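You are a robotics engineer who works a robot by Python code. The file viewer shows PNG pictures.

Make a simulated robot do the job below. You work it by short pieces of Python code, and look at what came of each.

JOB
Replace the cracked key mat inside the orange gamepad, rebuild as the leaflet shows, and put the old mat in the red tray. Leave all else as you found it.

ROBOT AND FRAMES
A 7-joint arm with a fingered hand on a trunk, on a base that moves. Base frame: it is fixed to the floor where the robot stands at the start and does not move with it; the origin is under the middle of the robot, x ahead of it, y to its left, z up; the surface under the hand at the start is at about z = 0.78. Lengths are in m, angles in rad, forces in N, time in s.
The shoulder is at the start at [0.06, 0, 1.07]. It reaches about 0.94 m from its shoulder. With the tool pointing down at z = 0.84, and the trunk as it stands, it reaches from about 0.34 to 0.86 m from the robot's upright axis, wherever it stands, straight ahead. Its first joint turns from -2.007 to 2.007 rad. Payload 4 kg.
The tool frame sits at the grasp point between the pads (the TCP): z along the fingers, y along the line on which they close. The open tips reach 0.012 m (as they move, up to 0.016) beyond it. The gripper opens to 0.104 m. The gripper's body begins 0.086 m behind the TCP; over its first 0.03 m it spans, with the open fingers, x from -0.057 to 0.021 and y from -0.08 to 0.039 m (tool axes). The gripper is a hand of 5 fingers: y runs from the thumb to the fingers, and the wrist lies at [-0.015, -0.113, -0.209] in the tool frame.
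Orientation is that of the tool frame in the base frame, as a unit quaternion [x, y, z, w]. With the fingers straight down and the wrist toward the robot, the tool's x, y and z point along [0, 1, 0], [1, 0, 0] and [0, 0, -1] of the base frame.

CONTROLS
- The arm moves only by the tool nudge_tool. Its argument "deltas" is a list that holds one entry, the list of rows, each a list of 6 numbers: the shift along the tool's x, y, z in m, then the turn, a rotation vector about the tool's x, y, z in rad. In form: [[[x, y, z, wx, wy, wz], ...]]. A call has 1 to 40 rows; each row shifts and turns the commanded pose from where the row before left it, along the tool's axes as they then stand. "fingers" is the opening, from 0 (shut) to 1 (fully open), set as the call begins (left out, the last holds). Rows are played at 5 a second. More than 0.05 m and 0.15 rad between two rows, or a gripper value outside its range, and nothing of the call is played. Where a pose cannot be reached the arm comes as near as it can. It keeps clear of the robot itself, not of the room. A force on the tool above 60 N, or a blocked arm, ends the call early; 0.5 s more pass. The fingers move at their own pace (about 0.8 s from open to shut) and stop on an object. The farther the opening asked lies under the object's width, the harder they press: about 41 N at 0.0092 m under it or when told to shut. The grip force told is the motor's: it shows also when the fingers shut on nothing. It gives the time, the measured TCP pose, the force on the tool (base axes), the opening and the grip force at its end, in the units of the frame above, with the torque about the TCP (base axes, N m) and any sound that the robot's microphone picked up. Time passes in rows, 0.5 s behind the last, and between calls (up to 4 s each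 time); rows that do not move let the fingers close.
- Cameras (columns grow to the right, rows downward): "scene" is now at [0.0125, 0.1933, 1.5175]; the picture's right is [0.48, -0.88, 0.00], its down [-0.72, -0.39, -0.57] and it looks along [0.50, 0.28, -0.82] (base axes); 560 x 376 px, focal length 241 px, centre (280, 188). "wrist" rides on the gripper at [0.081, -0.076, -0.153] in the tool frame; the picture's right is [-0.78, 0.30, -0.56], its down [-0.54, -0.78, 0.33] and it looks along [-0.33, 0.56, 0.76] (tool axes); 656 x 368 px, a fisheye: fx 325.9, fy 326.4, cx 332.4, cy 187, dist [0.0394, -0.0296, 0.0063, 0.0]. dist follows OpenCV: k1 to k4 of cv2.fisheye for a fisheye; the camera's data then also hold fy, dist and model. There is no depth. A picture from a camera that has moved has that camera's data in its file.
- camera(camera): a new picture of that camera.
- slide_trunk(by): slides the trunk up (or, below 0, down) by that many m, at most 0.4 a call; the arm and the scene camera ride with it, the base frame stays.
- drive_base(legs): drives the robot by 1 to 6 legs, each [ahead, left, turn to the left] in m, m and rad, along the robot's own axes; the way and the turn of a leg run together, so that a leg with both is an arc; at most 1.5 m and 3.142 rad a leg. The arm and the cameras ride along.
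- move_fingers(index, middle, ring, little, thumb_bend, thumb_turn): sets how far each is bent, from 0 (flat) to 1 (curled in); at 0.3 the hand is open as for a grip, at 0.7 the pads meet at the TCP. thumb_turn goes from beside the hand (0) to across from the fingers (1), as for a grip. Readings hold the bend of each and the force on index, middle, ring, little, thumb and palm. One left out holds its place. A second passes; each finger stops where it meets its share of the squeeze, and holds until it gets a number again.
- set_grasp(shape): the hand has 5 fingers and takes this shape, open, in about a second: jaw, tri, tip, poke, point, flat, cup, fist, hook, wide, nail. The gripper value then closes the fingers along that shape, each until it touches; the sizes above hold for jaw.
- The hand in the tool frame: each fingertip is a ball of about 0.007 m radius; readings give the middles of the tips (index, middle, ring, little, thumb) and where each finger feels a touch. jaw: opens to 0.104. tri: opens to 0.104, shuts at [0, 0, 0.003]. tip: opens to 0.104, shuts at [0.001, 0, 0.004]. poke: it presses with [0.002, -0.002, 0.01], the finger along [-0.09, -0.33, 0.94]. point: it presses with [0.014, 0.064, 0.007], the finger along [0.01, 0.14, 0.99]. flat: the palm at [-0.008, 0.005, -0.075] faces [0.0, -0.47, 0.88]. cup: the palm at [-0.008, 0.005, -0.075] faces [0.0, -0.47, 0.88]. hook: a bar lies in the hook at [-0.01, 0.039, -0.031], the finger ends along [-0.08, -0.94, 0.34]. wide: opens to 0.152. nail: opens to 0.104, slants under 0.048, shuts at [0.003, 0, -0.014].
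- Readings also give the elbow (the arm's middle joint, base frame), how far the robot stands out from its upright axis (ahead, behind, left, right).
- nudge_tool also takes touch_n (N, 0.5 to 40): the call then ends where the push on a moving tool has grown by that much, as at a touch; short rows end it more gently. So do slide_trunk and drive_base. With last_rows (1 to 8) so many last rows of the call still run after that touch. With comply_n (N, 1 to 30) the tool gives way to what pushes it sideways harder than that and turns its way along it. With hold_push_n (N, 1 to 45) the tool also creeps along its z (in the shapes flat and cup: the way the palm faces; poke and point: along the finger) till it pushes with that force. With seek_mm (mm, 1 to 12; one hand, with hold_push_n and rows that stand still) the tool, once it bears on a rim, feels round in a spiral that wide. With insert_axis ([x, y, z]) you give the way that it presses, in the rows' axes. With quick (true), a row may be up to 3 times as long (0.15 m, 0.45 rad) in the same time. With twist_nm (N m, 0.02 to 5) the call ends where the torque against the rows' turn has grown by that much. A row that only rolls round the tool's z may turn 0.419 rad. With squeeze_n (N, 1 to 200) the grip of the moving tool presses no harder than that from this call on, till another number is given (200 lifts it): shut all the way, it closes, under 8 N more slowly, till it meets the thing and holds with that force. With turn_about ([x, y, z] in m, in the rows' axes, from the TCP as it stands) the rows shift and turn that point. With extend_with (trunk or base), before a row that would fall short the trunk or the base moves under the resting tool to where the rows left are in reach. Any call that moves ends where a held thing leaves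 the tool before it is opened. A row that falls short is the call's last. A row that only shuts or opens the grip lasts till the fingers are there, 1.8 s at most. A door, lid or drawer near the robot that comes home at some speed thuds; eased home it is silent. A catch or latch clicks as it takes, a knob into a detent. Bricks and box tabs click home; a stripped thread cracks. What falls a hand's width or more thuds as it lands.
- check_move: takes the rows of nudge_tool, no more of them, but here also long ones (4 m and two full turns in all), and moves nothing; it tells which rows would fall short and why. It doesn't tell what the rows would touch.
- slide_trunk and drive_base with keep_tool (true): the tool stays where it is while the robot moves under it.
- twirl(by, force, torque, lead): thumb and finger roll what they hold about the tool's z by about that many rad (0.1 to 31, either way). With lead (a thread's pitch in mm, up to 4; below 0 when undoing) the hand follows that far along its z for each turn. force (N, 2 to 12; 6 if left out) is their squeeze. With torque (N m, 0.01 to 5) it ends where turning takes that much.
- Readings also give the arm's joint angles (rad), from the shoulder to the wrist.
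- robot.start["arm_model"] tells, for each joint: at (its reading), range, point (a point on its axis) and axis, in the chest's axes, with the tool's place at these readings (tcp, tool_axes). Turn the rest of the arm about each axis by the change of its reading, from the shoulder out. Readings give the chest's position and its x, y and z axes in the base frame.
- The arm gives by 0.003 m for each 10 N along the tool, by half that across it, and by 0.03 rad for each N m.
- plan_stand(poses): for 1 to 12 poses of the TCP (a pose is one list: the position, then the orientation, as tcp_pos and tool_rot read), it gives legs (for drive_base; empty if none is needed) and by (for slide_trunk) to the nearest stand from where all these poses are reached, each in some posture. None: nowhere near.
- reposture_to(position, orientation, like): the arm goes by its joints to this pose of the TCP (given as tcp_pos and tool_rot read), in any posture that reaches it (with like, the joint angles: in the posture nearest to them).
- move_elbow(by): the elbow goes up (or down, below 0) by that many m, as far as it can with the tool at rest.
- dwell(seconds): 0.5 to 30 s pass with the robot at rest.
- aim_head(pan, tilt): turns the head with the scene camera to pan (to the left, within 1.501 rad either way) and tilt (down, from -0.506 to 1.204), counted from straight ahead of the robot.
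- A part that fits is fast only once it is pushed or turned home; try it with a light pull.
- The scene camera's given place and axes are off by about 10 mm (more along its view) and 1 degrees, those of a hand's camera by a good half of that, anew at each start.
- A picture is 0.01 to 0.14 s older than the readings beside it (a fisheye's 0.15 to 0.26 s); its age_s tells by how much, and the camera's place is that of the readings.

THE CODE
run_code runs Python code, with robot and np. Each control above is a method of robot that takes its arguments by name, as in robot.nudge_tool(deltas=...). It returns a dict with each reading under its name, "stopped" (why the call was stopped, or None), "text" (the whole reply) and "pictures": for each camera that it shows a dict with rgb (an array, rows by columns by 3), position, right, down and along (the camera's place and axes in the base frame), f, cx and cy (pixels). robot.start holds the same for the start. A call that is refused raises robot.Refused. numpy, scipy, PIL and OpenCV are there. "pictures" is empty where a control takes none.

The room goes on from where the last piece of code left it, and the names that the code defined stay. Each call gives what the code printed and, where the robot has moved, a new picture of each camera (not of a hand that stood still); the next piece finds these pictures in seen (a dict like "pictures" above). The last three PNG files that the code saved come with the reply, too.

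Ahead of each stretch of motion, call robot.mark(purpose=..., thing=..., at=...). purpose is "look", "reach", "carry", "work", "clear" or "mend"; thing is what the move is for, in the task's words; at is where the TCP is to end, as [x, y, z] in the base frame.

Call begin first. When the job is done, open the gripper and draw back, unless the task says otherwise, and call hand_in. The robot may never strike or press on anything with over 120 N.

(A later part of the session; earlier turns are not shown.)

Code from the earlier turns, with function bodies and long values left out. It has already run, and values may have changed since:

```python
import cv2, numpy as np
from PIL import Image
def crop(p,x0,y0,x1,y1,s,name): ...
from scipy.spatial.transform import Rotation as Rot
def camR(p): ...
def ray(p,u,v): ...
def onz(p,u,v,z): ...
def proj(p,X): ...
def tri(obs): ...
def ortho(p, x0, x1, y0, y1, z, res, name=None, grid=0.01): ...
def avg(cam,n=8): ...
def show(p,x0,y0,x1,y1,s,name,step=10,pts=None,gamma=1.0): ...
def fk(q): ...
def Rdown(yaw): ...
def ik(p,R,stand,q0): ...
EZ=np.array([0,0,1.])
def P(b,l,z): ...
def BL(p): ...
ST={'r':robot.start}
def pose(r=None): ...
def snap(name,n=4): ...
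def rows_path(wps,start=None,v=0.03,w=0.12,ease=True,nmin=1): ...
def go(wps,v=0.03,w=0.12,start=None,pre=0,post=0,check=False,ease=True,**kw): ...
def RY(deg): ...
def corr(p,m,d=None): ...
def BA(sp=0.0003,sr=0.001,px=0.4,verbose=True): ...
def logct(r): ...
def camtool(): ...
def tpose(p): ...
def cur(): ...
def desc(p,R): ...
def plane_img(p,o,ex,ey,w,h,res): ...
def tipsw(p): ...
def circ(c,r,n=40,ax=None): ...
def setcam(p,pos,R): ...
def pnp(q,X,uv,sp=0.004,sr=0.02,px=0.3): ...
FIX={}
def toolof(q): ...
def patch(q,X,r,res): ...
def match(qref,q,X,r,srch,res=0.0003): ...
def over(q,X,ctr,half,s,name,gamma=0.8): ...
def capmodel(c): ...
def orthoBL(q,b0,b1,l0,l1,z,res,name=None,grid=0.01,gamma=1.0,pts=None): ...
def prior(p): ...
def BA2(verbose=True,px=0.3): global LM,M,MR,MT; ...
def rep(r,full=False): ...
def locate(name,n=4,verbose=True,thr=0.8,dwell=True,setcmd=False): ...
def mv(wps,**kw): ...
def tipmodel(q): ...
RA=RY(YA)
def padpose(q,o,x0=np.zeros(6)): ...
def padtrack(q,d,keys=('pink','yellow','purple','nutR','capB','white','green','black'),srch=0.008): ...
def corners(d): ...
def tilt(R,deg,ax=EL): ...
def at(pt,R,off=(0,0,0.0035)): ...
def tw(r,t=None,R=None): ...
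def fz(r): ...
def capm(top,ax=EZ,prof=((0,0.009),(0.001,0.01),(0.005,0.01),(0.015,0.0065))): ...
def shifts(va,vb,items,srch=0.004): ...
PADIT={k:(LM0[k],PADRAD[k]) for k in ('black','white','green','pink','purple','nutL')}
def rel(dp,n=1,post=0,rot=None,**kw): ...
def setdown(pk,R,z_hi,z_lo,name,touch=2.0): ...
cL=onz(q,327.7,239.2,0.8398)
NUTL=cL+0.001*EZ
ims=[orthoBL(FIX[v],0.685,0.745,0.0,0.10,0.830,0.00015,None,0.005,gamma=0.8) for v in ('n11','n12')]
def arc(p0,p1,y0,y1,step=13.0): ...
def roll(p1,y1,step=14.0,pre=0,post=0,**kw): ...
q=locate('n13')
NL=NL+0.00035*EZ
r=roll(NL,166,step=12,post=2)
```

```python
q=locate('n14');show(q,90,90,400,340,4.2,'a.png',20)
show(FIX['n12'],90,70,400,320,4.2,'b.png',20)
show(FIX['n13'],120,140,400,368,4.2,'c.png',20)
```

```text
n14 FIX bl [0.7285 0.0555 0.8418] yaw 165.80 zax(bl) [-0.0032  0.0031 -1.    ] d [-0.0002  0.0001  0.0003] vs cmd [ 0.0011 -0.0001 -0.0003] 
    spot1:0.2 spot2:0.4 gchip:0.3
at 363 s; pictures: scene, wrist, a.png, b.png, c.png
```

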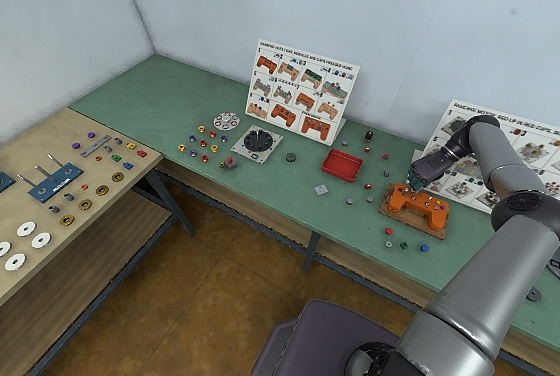

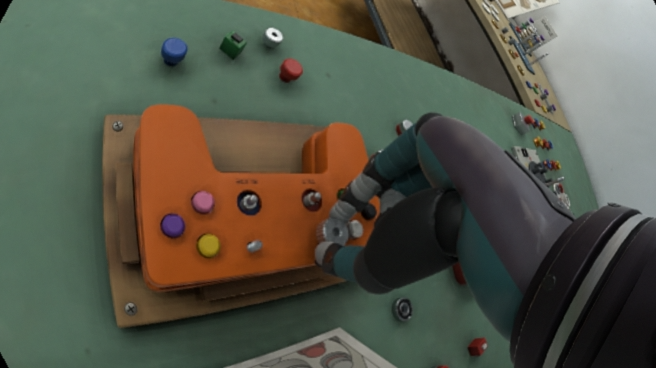

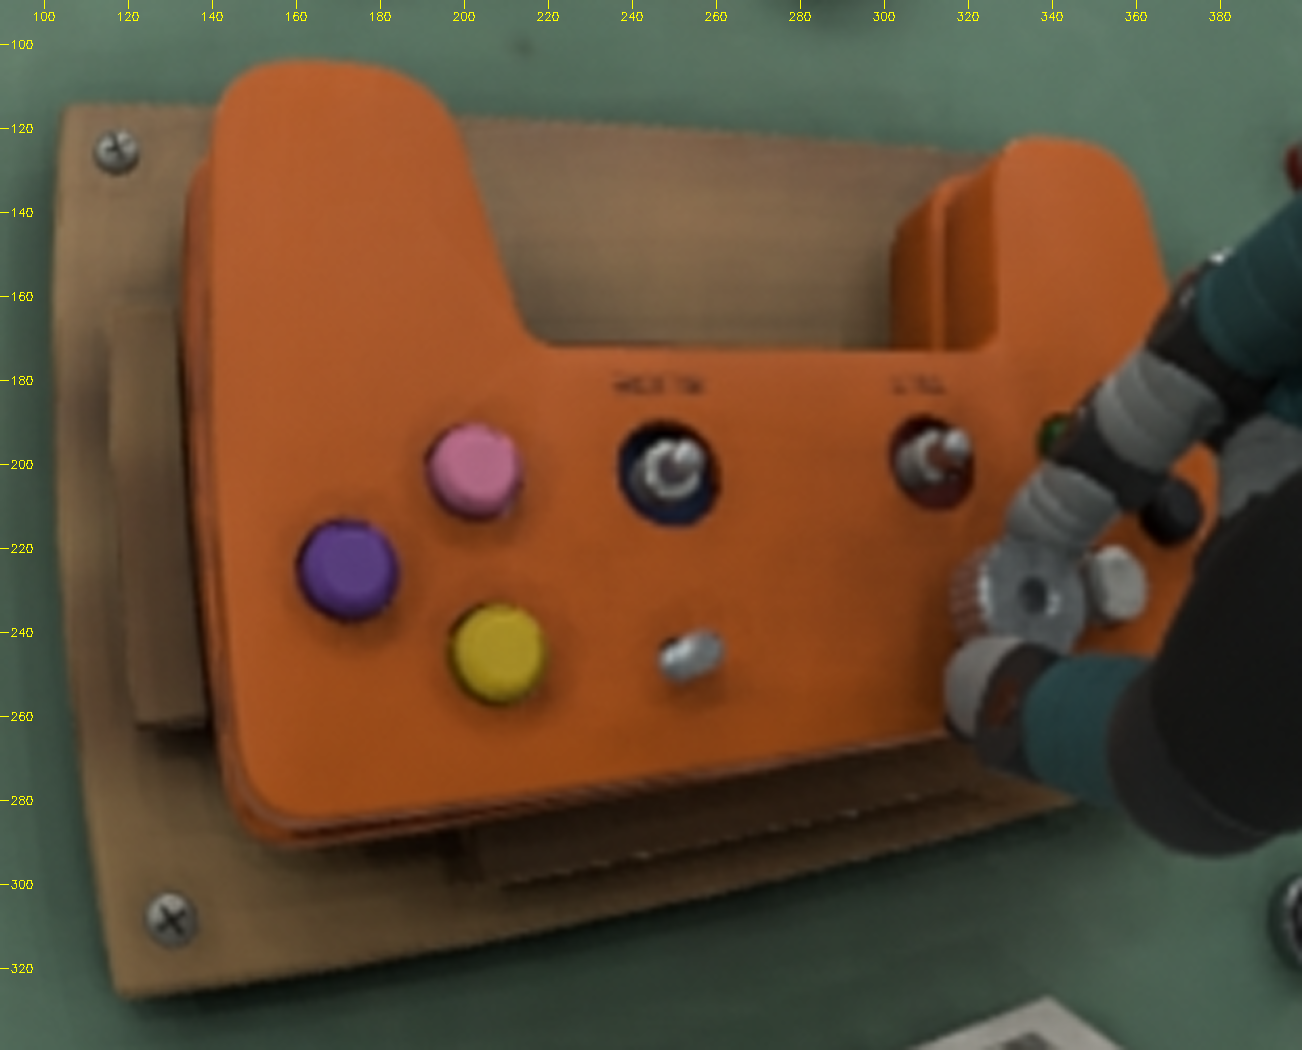

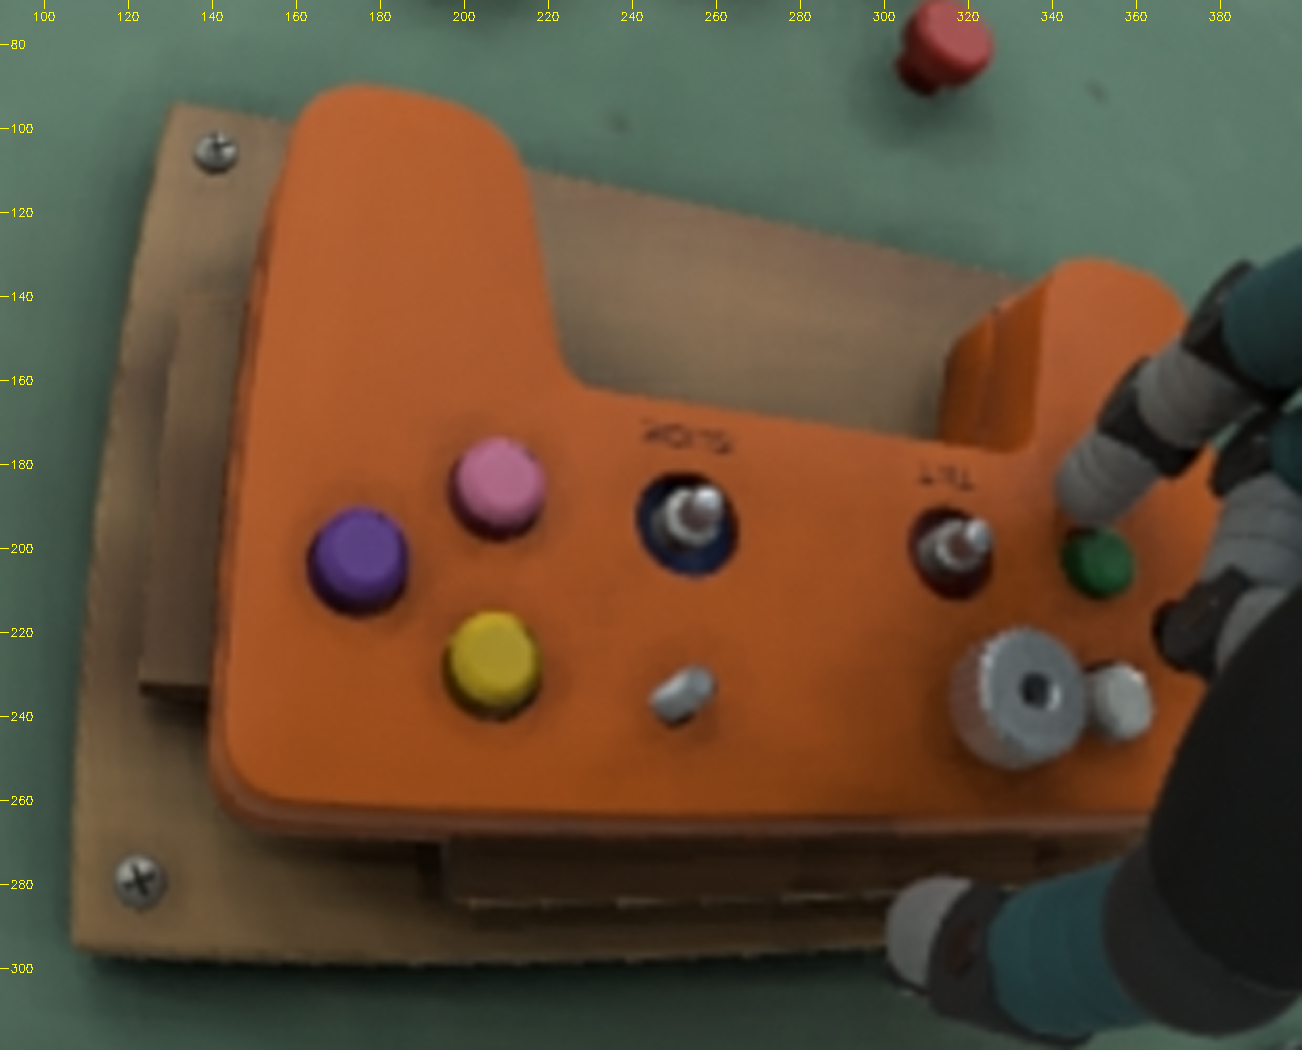

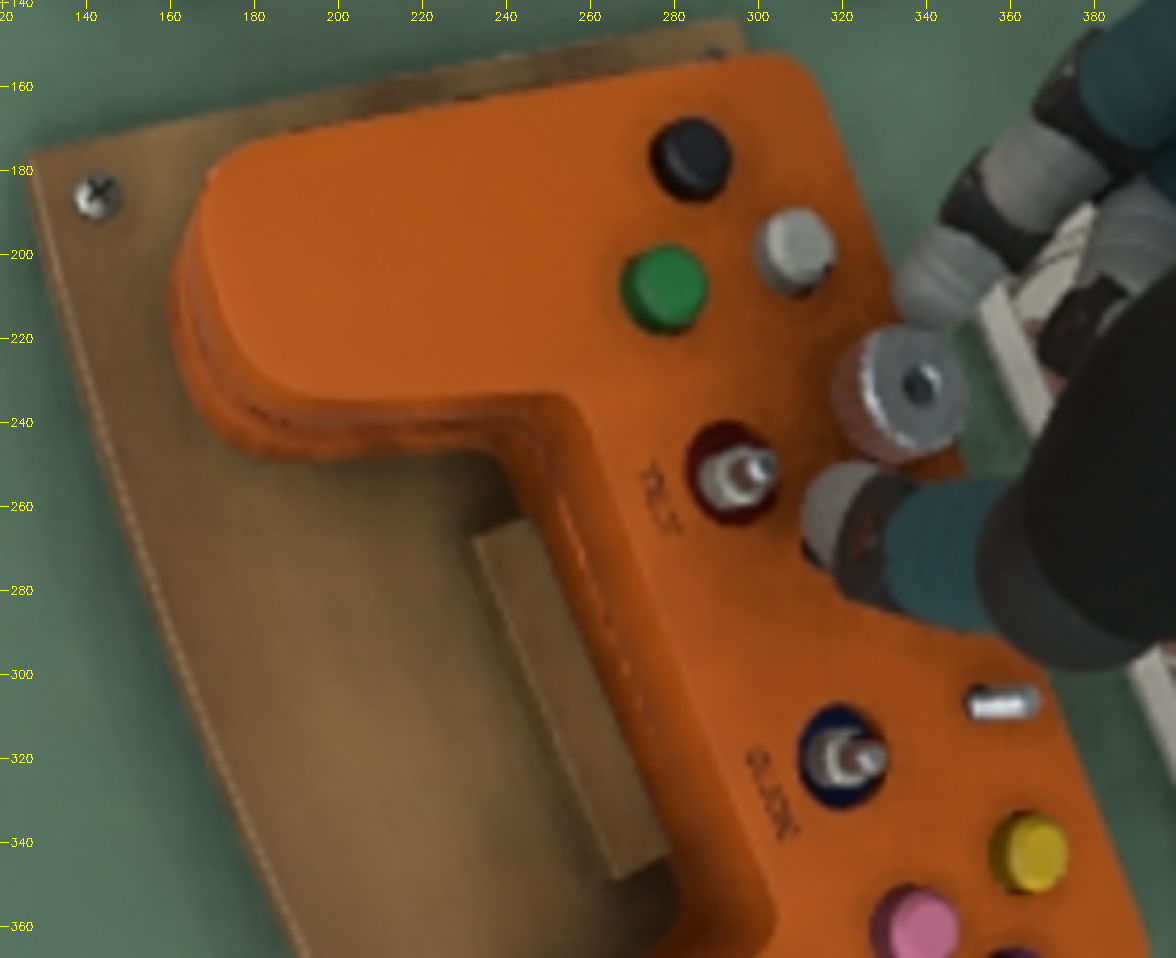

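```python
import io,contextlib
def quiet(f,*a,**k):
    b=io.StringIO()
    with contextlib.redirect_stdout(b): r=f(*a,**k)
    return r,b.getvalue()
def brief(r,tag=''):
    p,R=pose(r);ex=[l for l in r['text'].split('\n') if l.startswith(('heard','stopped'))]
    print(tag,'t',r['time'],BL(p),'F',fz(r).round(1),'Tz',r['wrist_torque'][2],'gap',r['finger_gap'],'ff',r['finger forces'][0],r['finger forces'][4],'y',r['fingertips'][0][1],r['fingertips'][4][1],ex)
def undo_stroke(p,dz=0.00034,y0=65,y1=166):
    r,_=quiet(roll,p,y0,step=16,pre=2,fingers=0.245);ok=not r['stopped']
    if not ok: brief(r,'back');return None
    r,_=quiet(roll,p+dz*EZ,y1,step=14,pre=4,post=2,fingers=0.0,squeeze_n=10);brief(r,'turn')
    if r['stopped'] or r['finger_gap']>0.018 or r['finger_gap']<0.008 or np.linalg.norm(fz(r))>6: return None
    return p+dz*EZ
NL=P(0.7272,0.0552,NL[2])
for i in range(6):
    n=undo_stroke(NL)
    if n is None: break
    NL=n
q=locate('n15')
ims=[orthoBL(FIX[v],0.685,0.745,0.0,0.10,0.830,0.00015,None,0.005,gamma=0.8) for v in ('n14','n15')]
Image.fromarray(np.hstack(ims)).save('a.png')
```

```text
turn t 370.1 [0.729 0.056 0.841] F [-0.3 -0.3 -0.1] Tz -0.04 gap 0.015 ff 4.1 3.2 y 0.0138 -0.0139 []
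turn t 377.1 [0.7289 0.0557 0.841 ] F [-0.5  0.2  0.1] Tz -0.02 gap 0.0158 ff 8.4 8.7 y 0.0131 -0.014 []
turn t 384.1 [0.7283 0.0545 0.8409] F [-1.2 -0.5  0.2] Tz -0.01 gap 0.0172 ff 8.9 8.2 y 0.0131 -0.0139 []
turn t 391.0 [0.7279 0.055  0.8415] F [ 0.1 -1.  -0. ] Tz -0.01 gap 0.0136 ff 9.3 9.4 y 0.0131 -0.0144 []
turn t 398.0 [0.7294 0.0552 0.8409] F [-1.2 -0.5 -0.3] Tz -0.02 gap 0.013 ff 10.1 9.1 y 0.0122 -0.014 []
turn t 405.0 [0.728  0.0549 0.8416] F [-0.7 -0.5 -0.1] Tz -0.01 gap 0.0134 ff 8.4 8.8 y 0.0145 -0.0136 []
n15 FIX bl [0.7282 0.0551 0.8417] yaw 165.79 zax(bl) [-0.0038  0.0063 -1.    ] d [ 0.0001 -0.0001  0.0002] vs cmd [ 0.001  -0.0001 -0.0025] 
    spot1:0.1 spot2:0.1
at 406 s; pictures: scene, wrist, a.png
```

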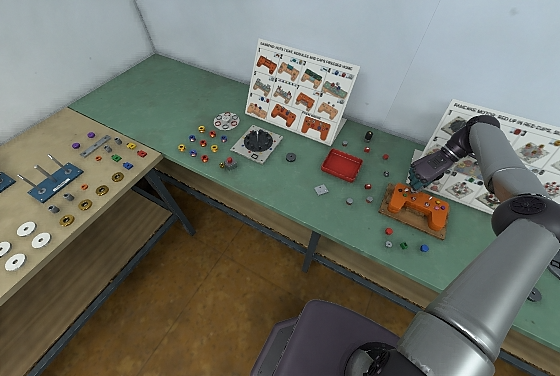

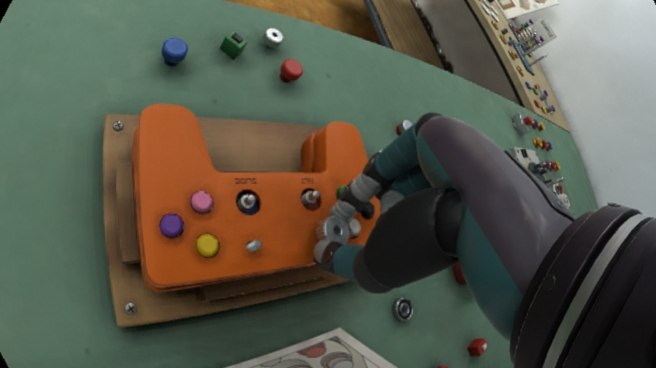

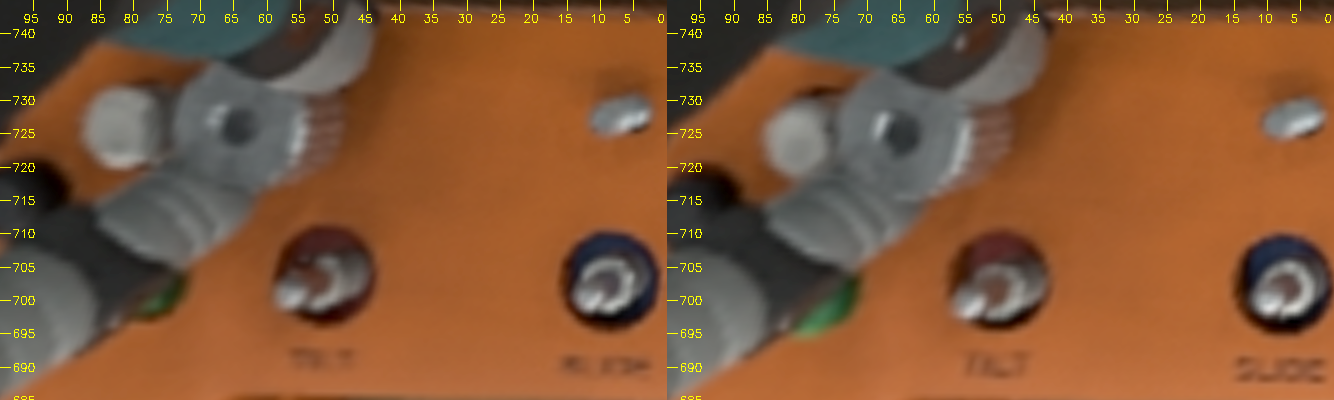

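```python
ST['cmd']=ST['fix'];NL=P(0.7276,0.0550,0.8438)
for i in range(6):
    n=undo_stroke(NL,dz=0.0006)
    if n is None: break
    NL=n
q=locate('n16',setcmd=True)
ims=[orthoBL(FIX[v],0.685,0.745,0.0,0.10,0.830,0.00015,None,0.005,gamma=0.8) for v in ('n15','n16')]
Image.fromarray(np.hstack(ims)).save('a.png')
r=rel(0.003*EZ,3,3);print(fz(r))
```

```text
turn t 412.4 [0.7279 0.0553 0.8436] F [-0.3 -0.3 -0. ] Tz -0.03 gap 0.0135 ff 8.5 8.8 y 0.0131 -0.0143 []
turn t 419.4 [0.7277 0.0557 0.8436] F [-0.7 -1.2  0.1] Tz 0.01 gap 0.0152 ff 8.6 8.3 y 0.0141 -0.0147 []
turn t 426.8 [0.7277 0.0552 0.8454] F [-1.7 -1.4 -0. ] Tz -0.01 gap 0.0157 ff 9.0 8.0 y 0.0129 -0.0153 []
turn t 433.7 [0.7279 0.0537 0.8459] F [-1.   0.3  0.3] Tz -0.03 gap 0.014 ff 9.9 8.5 y 0.0112 -0.0142 []
turn t 441.0 [0.7279 0.0538 0.8464] F [-0.3 -0.9 -0.2] Tz 0.01 gap 0.0127 ff 10.4 9.7 y 0.0121 -0.0149 []
turn t 449.6 [0.7274 0.0549 0.8484] F [-0.6 -0.7  0. ] Tz 0.01 gap 0.0139 ff 8.7 8.4 y 0.013 -0.0141 []
n16 FIX bl [0.7281 0.0556 0.8482] yaw 166.34 zax(bl) [-0.0026  0.0035 -1.    ] d [ 0.0004  0.0001 -0.    ] vs cmd [0.0005 0.0006 0.0008] 
    spot1:0.1 spot2:0.0 gchip:0.1
t 451.4 bl [0.7283 0.0555 0.8507] yaw 166.4 zax [-0.0011  0.0039] F [-0.1  0.5 -0.7] T [0.   0.   0.02] gap 0.0139 grip 9.9 ff [8.7, 8.3] tips [0.0006, 0.013, 0.0043] [0.0001, -0.0141, 0.0023] stop None
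    mean force: [-0.66, -0.32, -0.21]
    touch: [[0.001, 0.0095, 0.004], -, -, -, [0.0008, -0.0088, 0.0029]]
[-0.7324 -0.0405 -0.21  ]
at 451 s; pictures: scene, wrist, a.png
```

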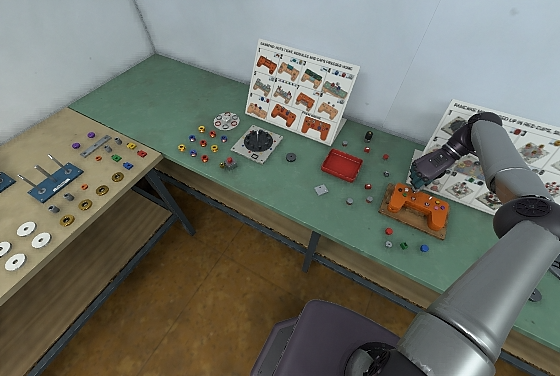

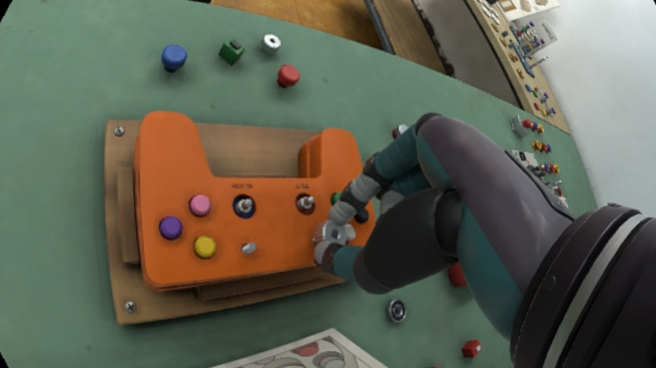

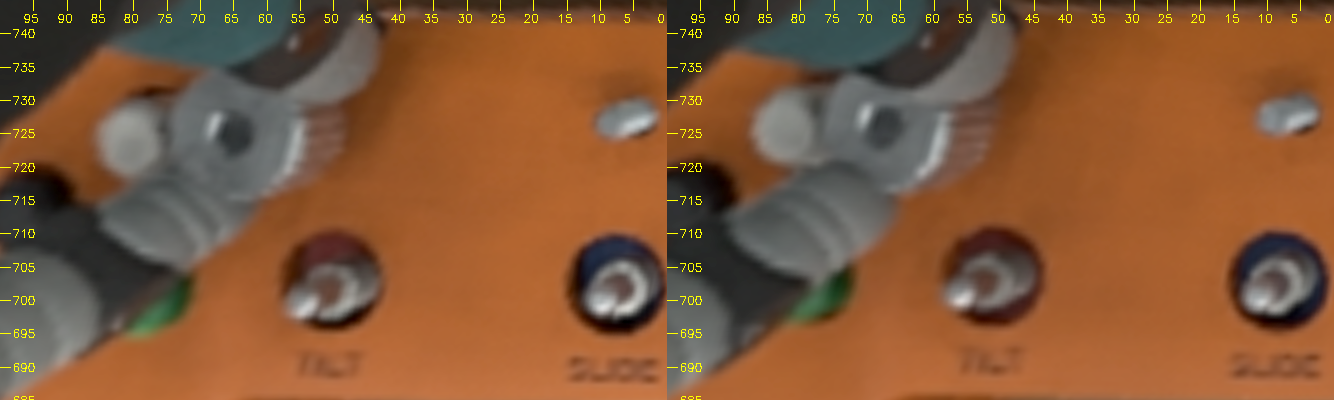

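```python
t0,R0=ST['cmd'];PKN2=P(0.522,0.128,0.78)
robot.mark(purpose='carry',thing='left nut',at=(PKN2+0.015*EZ).tolist())
r=mv([(t0+0.012*EZ,R0)],v=0.002,touch_n=2.5);
if not r['stopped'] and r['finger_gap']>0.008:
    r=mv([(P(0.66,0.08,0.868),RY(145)),(P(0.56,0.12,0.85),RY(118)),(PKN2+0.04*EZ,RA),(PKN2+0.021*EZ,RA)],v=[0.025,0.025,0.02,0.008],post=2)
    q=setdown(PKN2,RA,0,0.788,'n17')
    over(q,None,ST['fix'][0],55,10,'b.png')
```

```text
t 453.4 bl [0.7296 0.0552 0.8621] yaw 166.4 zax [-0.0035  0.0052] F [-0.6  0.5  0.3] T [ 0.    0.   -0.02] gap 0.0138 grip 10.4 ff [9.2, 9.2] tips [0.0006, 0.013, 0.0043] [-0.0007, -0.0136, 0.0034] stop None
    touch: [[-0.0003, 0.0091, 0.0029], -, -, -, [0.0004, -0.0091, 0.003]]
t 457.2 bl [0.523  0.1261 0.8003] yaw 112.8 zax [-0.0008 -0.0039] F [-0.5  1.2 -0.2] T [0.   0.01 0.01] gap 0.0139 grip 10.0 ff [9.0, 9.1] tips [0.0006, 0.013, 0.0043] [0.0002, -0.0142, 0.0027] stop None
    mean force: [-0.17, 0.12, -0.61]
    touch: [[0.0004, 0.0077, 0.0044], -, -, -, [0.0005, -0.0089, 0.004]]
t 458.8 bl [0.5222 0.1251 0.7961] yaw 112.8 zax [-0.0008 -0.0039] F [ 0.7 -1.2  0.4] T [-0.04 -0.   -0.03] gap 0.0145 grip 9.8 ff [9.3, 9.6] tips [0.0009, 0.0131, 0.0029] [-0.0005, -0.0148, 0.0029] stop stopped in row 5: the force on the tool changed by as much as was asked; the commanded pose now lies on the row's line, as far along as the tool got
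    touch: [[-0.0001, 0.008, 0.0029], -, -, -, [0.0003, -0.0089, 0.003]]
    stopped in row 5: the force on the tool changed by as much as was asked; the commanded pose now lies on the row's line, as far along as the tool got
n17 FIX bl [0.5231 0.1266 0.7959] yaw 112.75 zax(bl) [-0.0011 -0.0038 -1.    ] d [ 0.0008  0.0004 -0.0003] vs cmd [ 0.0011 -0.0014  0.0079] 
    s1:0.2 mc1:0.3
F [ 0.0315 -0.5985  1.23  ] ff [9.4, 0.0, 0.1, 0.0, 9.7, 0.1]
at 459 s; pictures: scene, wrist, b.png
```

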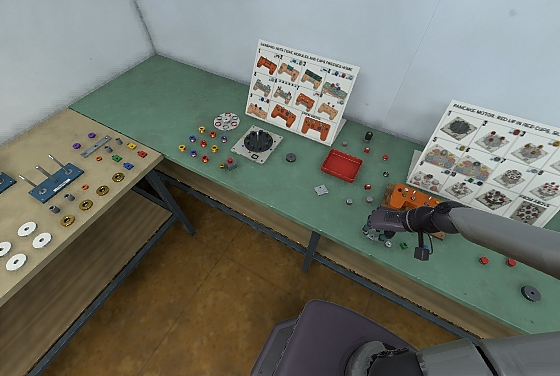

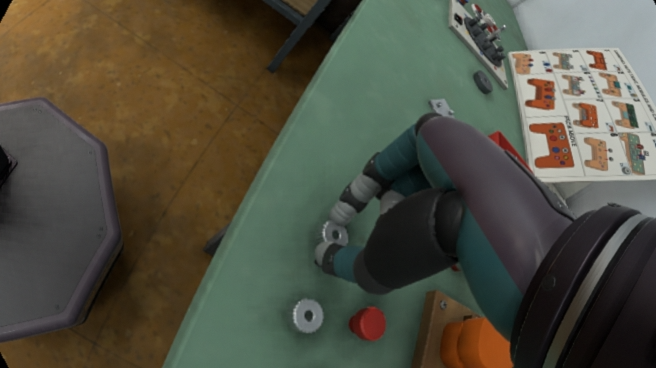

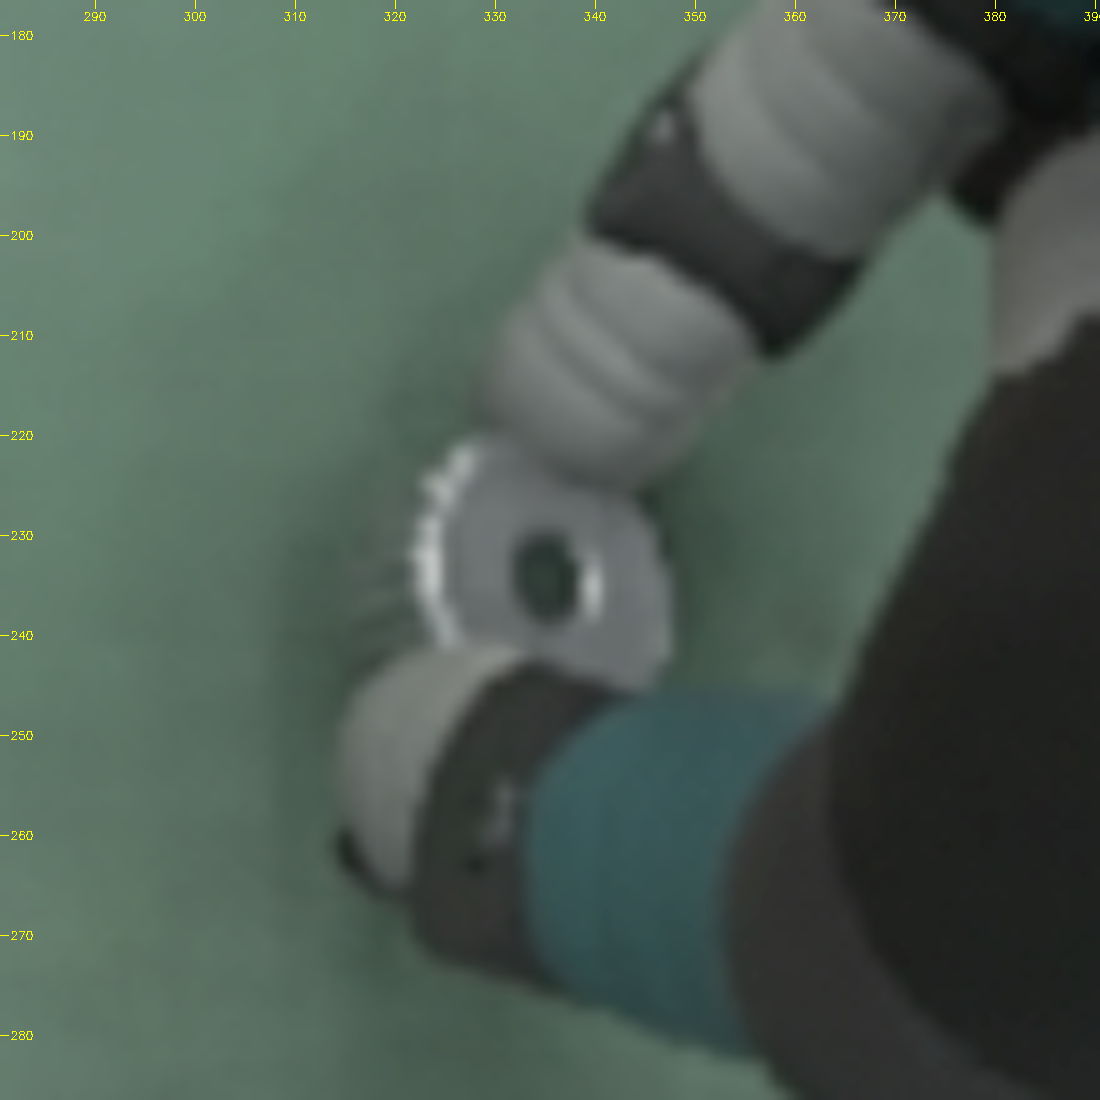

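```python
t0,R0=ST['cmd'];N2=t0.copy()
robot.mark(purpose='clear',thing='left nut',at=(t0+0.03*EZ).tolist())
r=mv([(t0+0.03*EZ,R0)],v=0.012,fingers=0.26,pre=3)
RS=RY(22.7);SH=P(0.7122,0.0325,0.8228)
robot.mark(purpose='reach',thing='top shell',at=SH.tolist())
r=mv([(P(0.58,0.10,0.875),RY(85)),(P(0.66,0.055,0.89),RY(45))],v=0.025,w=0.13)
r=rep(robot.set_grasp(shape='tri'));print(r['fingertips'])
r=mv([(SH+0.04*EZ,RS)],v=0.02,fingers=0.76);print(r['fingertips'],r['joint angles'])
q=locate('s1',setcmd=True)
show(q,0,0,656,368,2,'a.png',50)
orthoBL(q,0.63,0.76,-0.06,0.13,0.8265,0.00015,'b.png',0.01,gamma=0.8)
go([(SH,RS),(SH+0.045*EZ,RS),(P(0.565,-0.145,0.868),RS),(P(0.565,-0.145,0.793),RS)],start=ST['cmd'],check=True)
```

```text
t 461.9 bl [0.5224 0.1273 0.8259] yaw 112.8 zax [-0.0008 -0.0039] F [0.  0.  0.7] T [ 0.01 -0.03  0.04] gap 0.0289 grip 0.1 ff [0.0, 0.0] tips [-0.0002, 0.0204, 0.0042] [0.0003, -0.0217, 0.0028] stop None
t 464.8 bl [0.6582 0.0556 0.8908] yaw 45.0 zax [-0.0042  0.0043] F [-0.   0.4  0.4] T [-0.01 -0.01 -0.01] gap 0.0289 grip 0.0 ff [0.1, 0.0] tips [-0.0002, 0.0204, 0.0042] [0.0003, -0.0217, 0.0028] stop None
t 465.7 bl [0.6581 0.0556 0.8907] yaw 45.0 zax [-0.0014  0.0014] F [ 0.6  0.1 -0.6] T [ 0.03 -0.03 -0.03] gap 0.0978 grip 0.1 ff [0.0, 0.0] tips [0.0083, 0.0579, 0.0033] [0.0002, -0.0593, 0.0023] stop None
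[[0.0083, 0.0579, 0.0033], [-0.0098, 0.0533, 0.0035], [-0.0257, -0.0065, -0.0551], [-0.0361, -0.0079, -0.0617], [0.0002, -0.0593, 0.0023]]
t 467.4 bl [0.7099 0.0329 0.8639] yaw 23.0 zax [ 0.0011 -0.0017] F [ 0.5  0.1 -0.2] T [ 0.02 -0.04  0.01] gap 0.0772 grip 0.2 ff [0.0, 0.0] tips [0.0076, 0.0459, 0.0038] [-0.0001, -0.0476, 0.0027] stop None
[[0.0076, 0.0459, 0.0038], [-0.0087, 0.0458, 0.0039], [-0.0257, -0.0065, -0.0551], [-0.0361, -0.0079, -0.0617], [-0.0001, -0.0476, 0.0027]] [0.126, 0.661, 0.07, 1.791, 0.272, 0.047, -0.358]
s1 FIX bl [0.7097 0.034  0.8638] yaw 22.88 zax(bl) [-0.0009 -0.0011 -1.    ] d [0.0004 0.0007 0.0001] vs cmd [-0.0025  0.0015  0.001 ] 
    s1:0.2 m1:0.5 redw:0.2
every row is in reach
fingertips at the last pose, as now bent (base frame): [[0.618, 0.109, 0.788], [0.625, 0.093, 0.788], [0.582, 0.058, 0.846], [0.585, 0.048, 0.853], [0.535, 0.066, 0.788]]
at 468 s; pictures: scene, wrist, a.png, b.png
```

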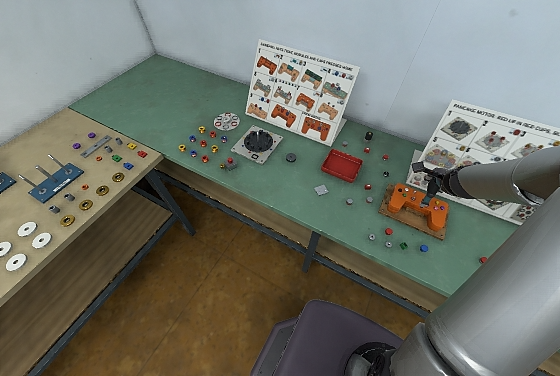

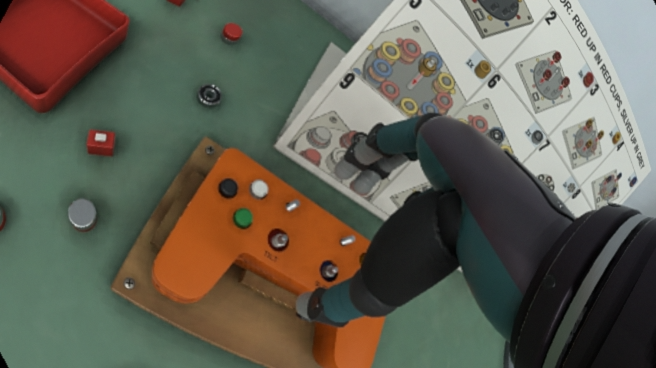

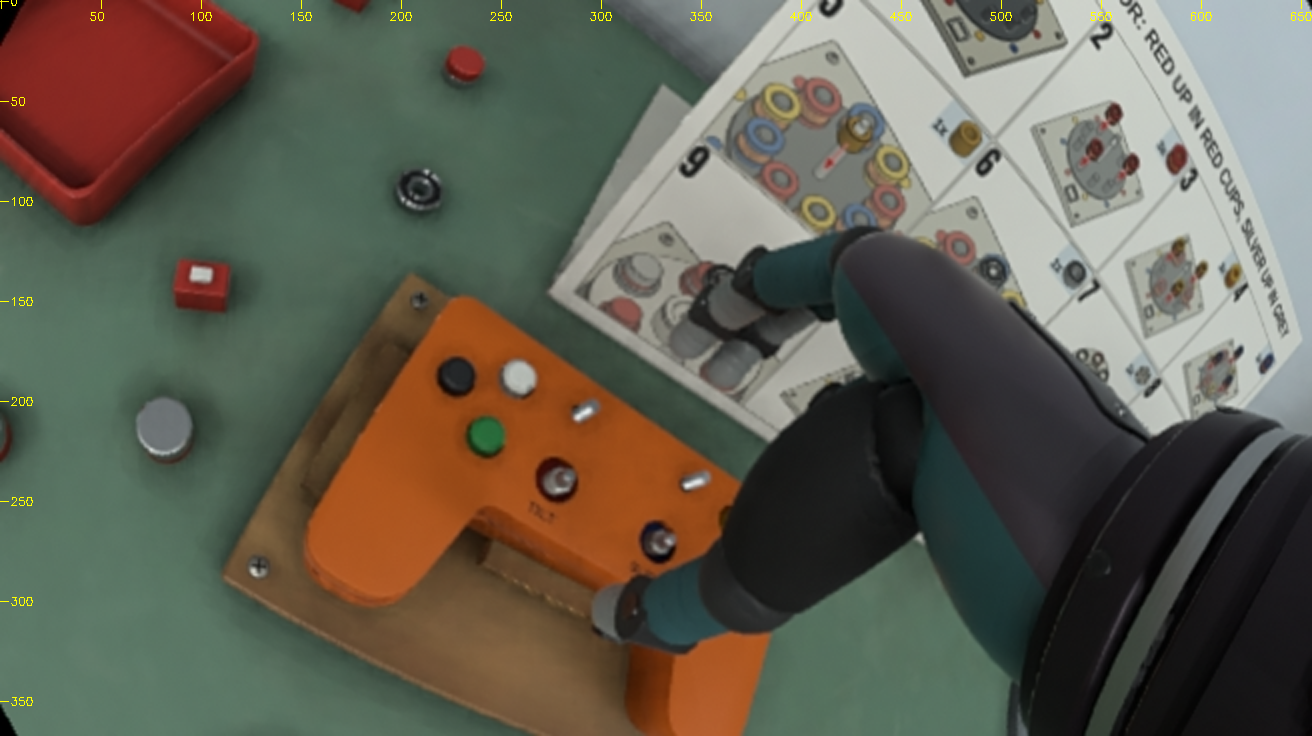

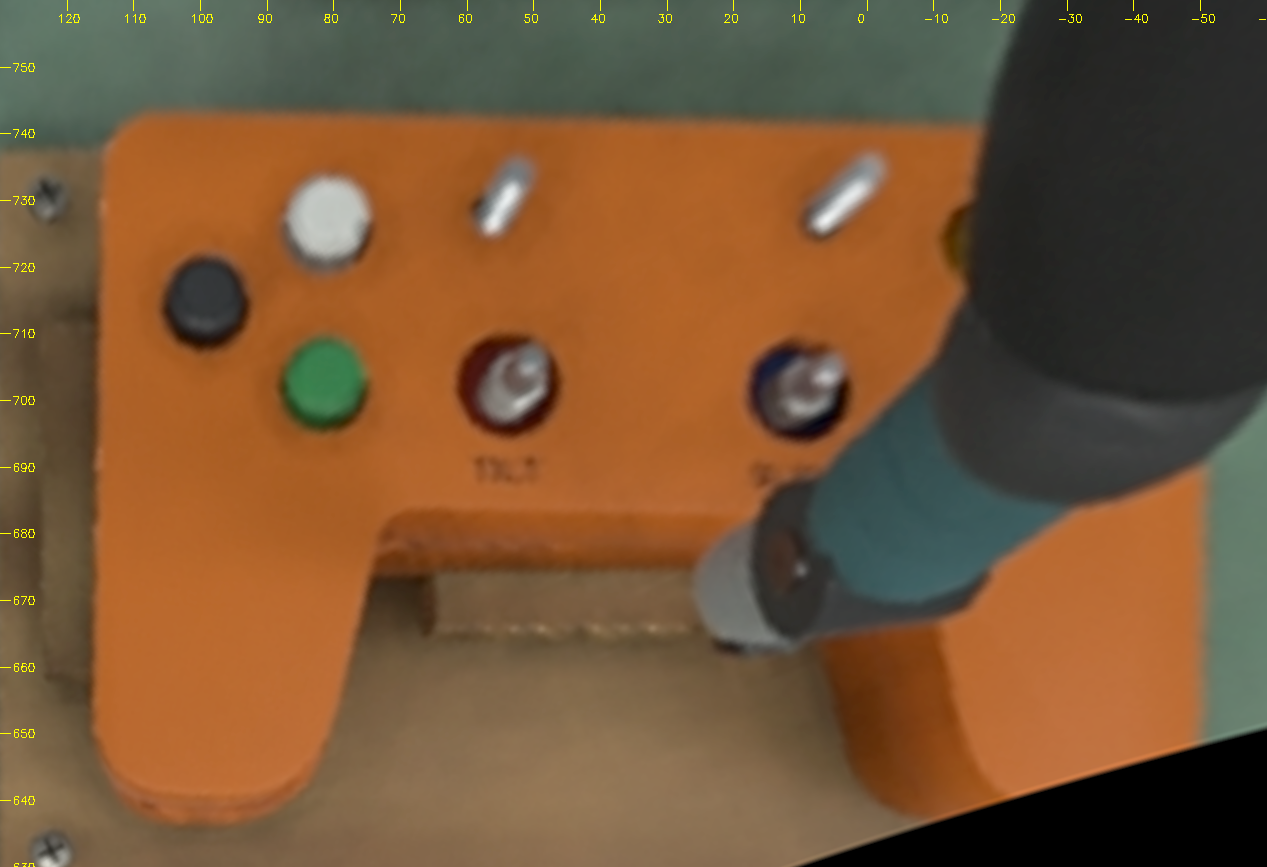

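```python
RS=RY(21.8);SH=P(0.7133,0.032,0.8232)
r=mv([(SH+0.014*EZ,RS),(SH,RS)],v=[0.012,0.005],fingers=0.69,touch_n=3)
q=locate('s2',setcmd=True)
orthoBL(q,0.63,0.76,-0.06,0.13,0.8265,0.00015,'b.png',0.01,gamma=0.8)
```

```text
t 470.4 bl [0.7147 0.0312 0.8235] yaw 22.0 zax [0.0061 0.0016] F [0.9 0.5 0. ] T [ 0.01 -0.    0.  ] gap 0.0749 grip 0.1 ff [0.1, 0.0] tips [0.0084, 0.0427, 0.0048] [0.0, -0.0439, 0.003] stop None
s2 FIX bl [0.7136 0.0324 0.8229] yaw 21.87 zax(bl) [ 0.0053  0.0013 -1.    ] d [-0.0005  0.0007 -0.0003] vs cmd [ 0.0003  0.0004 -0.0003] 
    s1:0.4 m1:0.7 redw:0.2
at 471 s; pictures: scene, wrist, b.png
```

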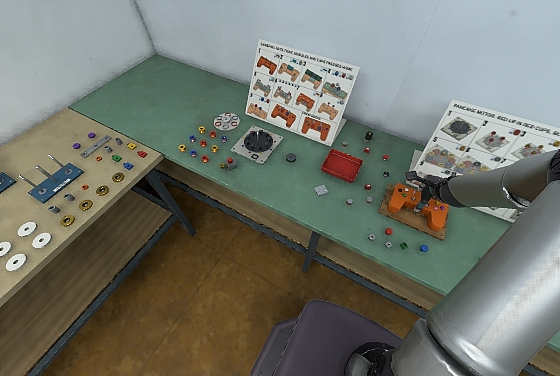

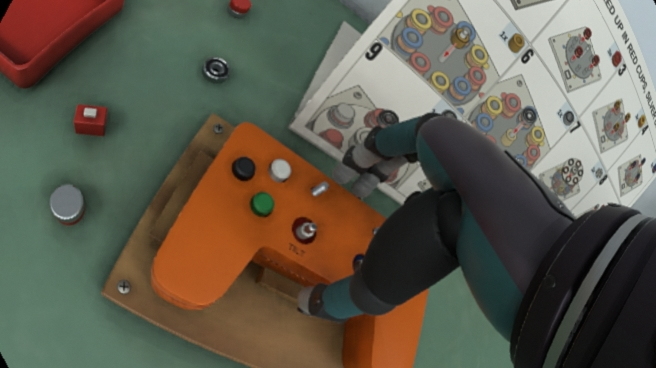

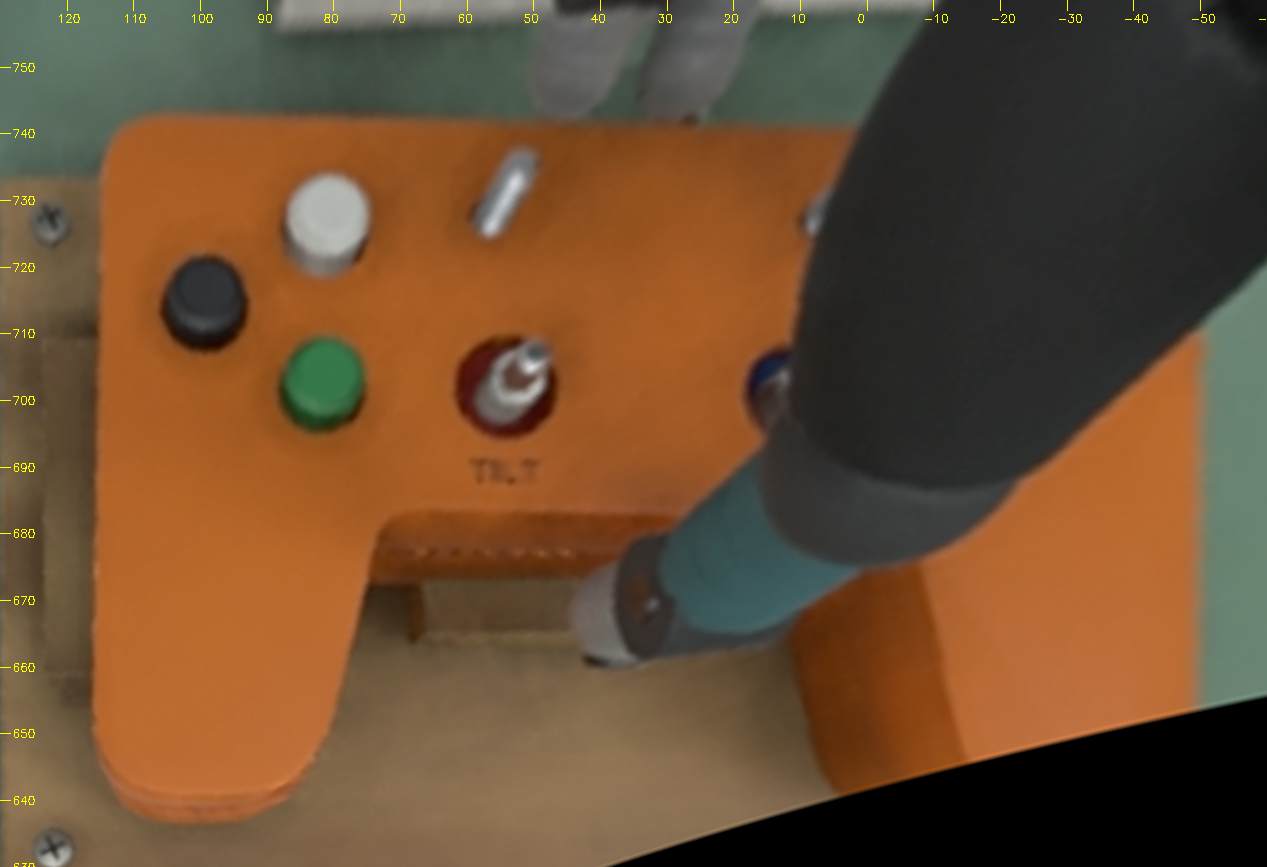

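```python
t0,R0=ST['cmd']
robot.mark(purpose='carry',thing='top shell',at=P(0.565,-0.145,0.794).tolist())
r=mv([(t0,R0)],fingers=0.0,squeeze_n=10,post=6);print(r['finger forces'],r['fingertips'])
q=locate('s3')
r=mv([(t0+0.008*EZ,R0)],v=0.0015,ease=False,post=2);print(fz(r))
q=locate('s4')
Image.fromarray(np.hstack([show(FIX[v],90,100,440,368,2,None,20) for v in ('s3','s4')])).save('a.png')
```

```text
t 473.1 bl [0.7147 0.0313 0.8234] yaw 22.0 zax [0.0061 0.0016] F [ 0.  -0.8 -0.5] T [-0.   -0.01  0.02] gap 0.0531 grip 9.3 ff [4.2, 9.7] tips [0.0086, 0.0321, 0.0036] [0.0013, -0.0376, 0.0031] stop None
    mean force: [0.11, 0.01, 0.17]
    touch: [[0.0096, 0.0287, 0.0046], [-0.0093, 0.028, 0.0044], -, -, [-0.0006, -0.0311, 0.0031]]
[4.2, 5.6, 0.1, 0.1, 9.7, 0.1] [[0.0086, 0.0321, 0.0036], [-0.009, 0.0327, 0.0046], [-0.0249, -0.006, -0.0629], [-0.0364, -0.0072, -0.0674], [0.0013, -0.0376, 0.0031]]
s3 FIX bl [0.7135 0.0324 0.8228] yaw 21.85 zax(bl) [ 0.0054  0.0015 -1.    ] d [-0.0006  0.0007 -0.0002] vs cmd [-0.0001  0.     -0.    ] 
    s1:0.5 m1:0.8 redw:0.2
t 475.4 bl [0.7145 0.0309 0.8315] yaw 22.0 zax [0.0061 0.0016] F [-0.4  0.1 -0.1] T [ 0.02 -0.02 -0.01] gap 0.0535 grip 9.8 ff [4.2, 9.7] tips [0.0086, 0.0321, 0.0036] [0.0013, -0.0376, 0.0031] stop None
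    mean force: [-0.82, 0.53, -0.59]
    touch: [[0.0092, 0.0278, 0.0036], [-0.0089, 0.029, 0.0045], -, -, [-0.0002, -0.0317, 0.0034]]
[-0.552   0.8054 -0.59  ]
s4 FIX bl [0.7137 0.0323 0.8304] yaw 21.89 zax(bl) [ 0.0061  0.002  -1.    ] d [-0.0008  0.0005 -0.0007] vs cmd [ 0.0002 -0.0001 -0.0005] 
    s1:0.6 m1:0.8 redw:0.2
at 476 s; pictures: scene, wrist, a.png
```

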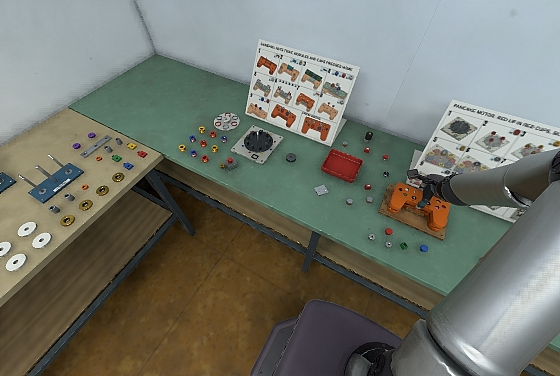

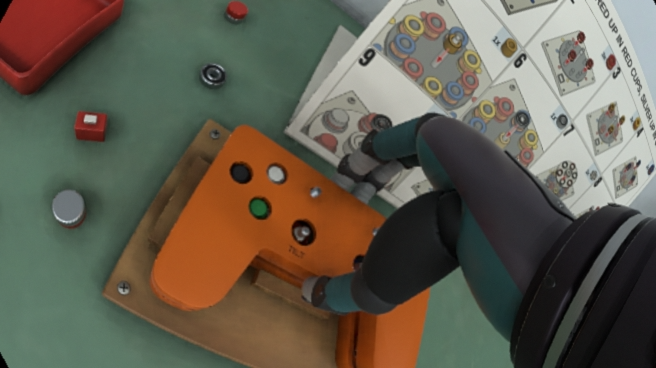

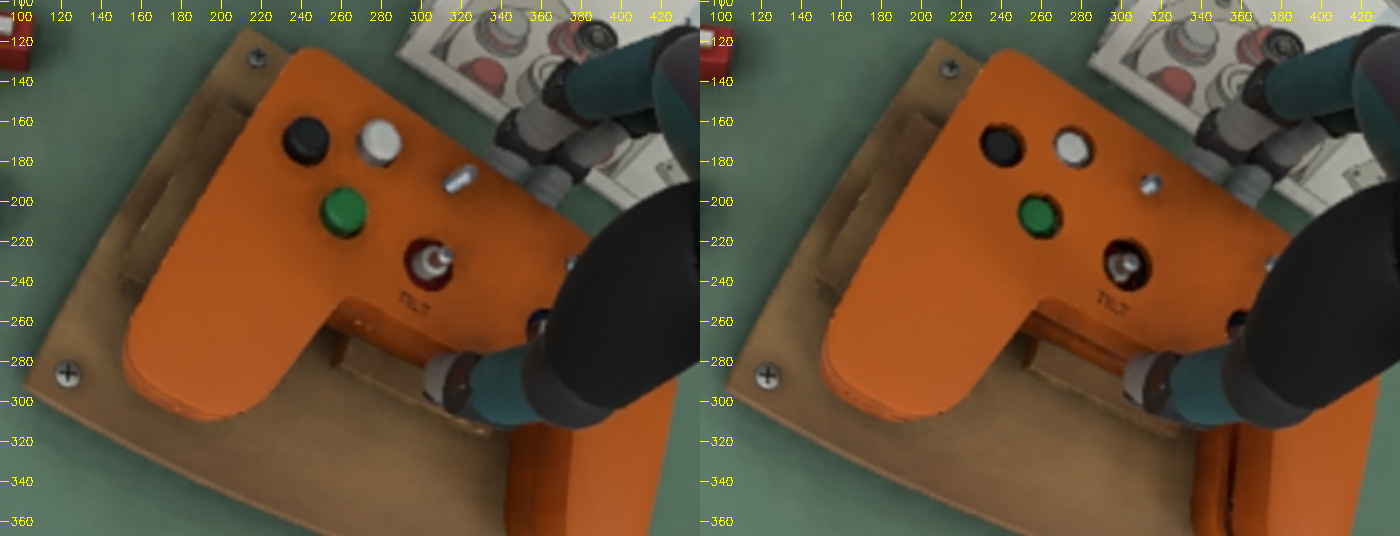

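```python
r=mv([(t0+0.02*EZ,R0),(t0+0.045*EZ,R0)],v=[0.003,0.007],touch_n=3)
q=locate('s5');show(q,60,80,460,368,3,'a.png',20)
PKS=P(0.565,-0.145,0.78)
if not r['stopped']:
    r=mv([(P(0.65,-0.06,0.87),R0),(PKS+0.07*EZ,R0),(PKS+0.024*EZ,R0)],v=[0.02,0.02,0.01],post=2)
    q=locate('s6');show(q,0,0,656,368,2,'b.png',50)
```

```text
t 478.5 bl [0.7143 0.0319 0.8681] yaw 22.0 zax [0.0061 0.0016] F [ 0.9 -0.5 -1.2] T [-0.02 -0.    0.  ] gap 0.0536 grip 9.8 ff [4.7, 9.8] tips [0.0081, 0.0317, 0.0041] [0.0013, -0.0376, 0.0031] stop None
    touch: [[0.0082, 0.0273, 0.0038], [-0.008, 0.0274, 0.0045], -, -, [-0.0005, -0.0325, 0.0028]]
s5 FIX bl [0.7139 0.032  0.8678] yaw 21.94 zax(bl) [ 0.0064  0.0016 -1.    ] d [-0.0005  0.0002 -0.0002] vs cmd [ 0.0003 -0.0004 -0.0001] 
    s1:0.4 m1:0.7 redw:0.2
t 483.4 bl [ 0.5655 -0.1466  0.8046] yaw 22.0 zax [0.0061 0.0016] F [ 0.1  0.6 -0.4] T [0.   0.   0.03] gap 0.0536 grip 10.2 ff [4.7, 9.7] tips [0.0081, 0.0317, 0.0041] [0.0013, -0.0376, 0.0031] stop None
    mean force: [0.2, -0.05, -1.36]
    touch: [[0.0073, 0.0275, 0.0038], [-0.0077, 0.028, 0.0041], -, -, [-0.0003, -0.0325, 0.0032]]
s6 FIX bl [ 0.5645 -0.1459  0.8047] yaw 21.95 zax(bl) [ 0.0066  0.0019 -1.    ] d [0. 0. 0.] vs cmd [-0.0005 -0.0009  0.0007]
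at 484 s; pictures: scene, wrist, a.png, b.png
```

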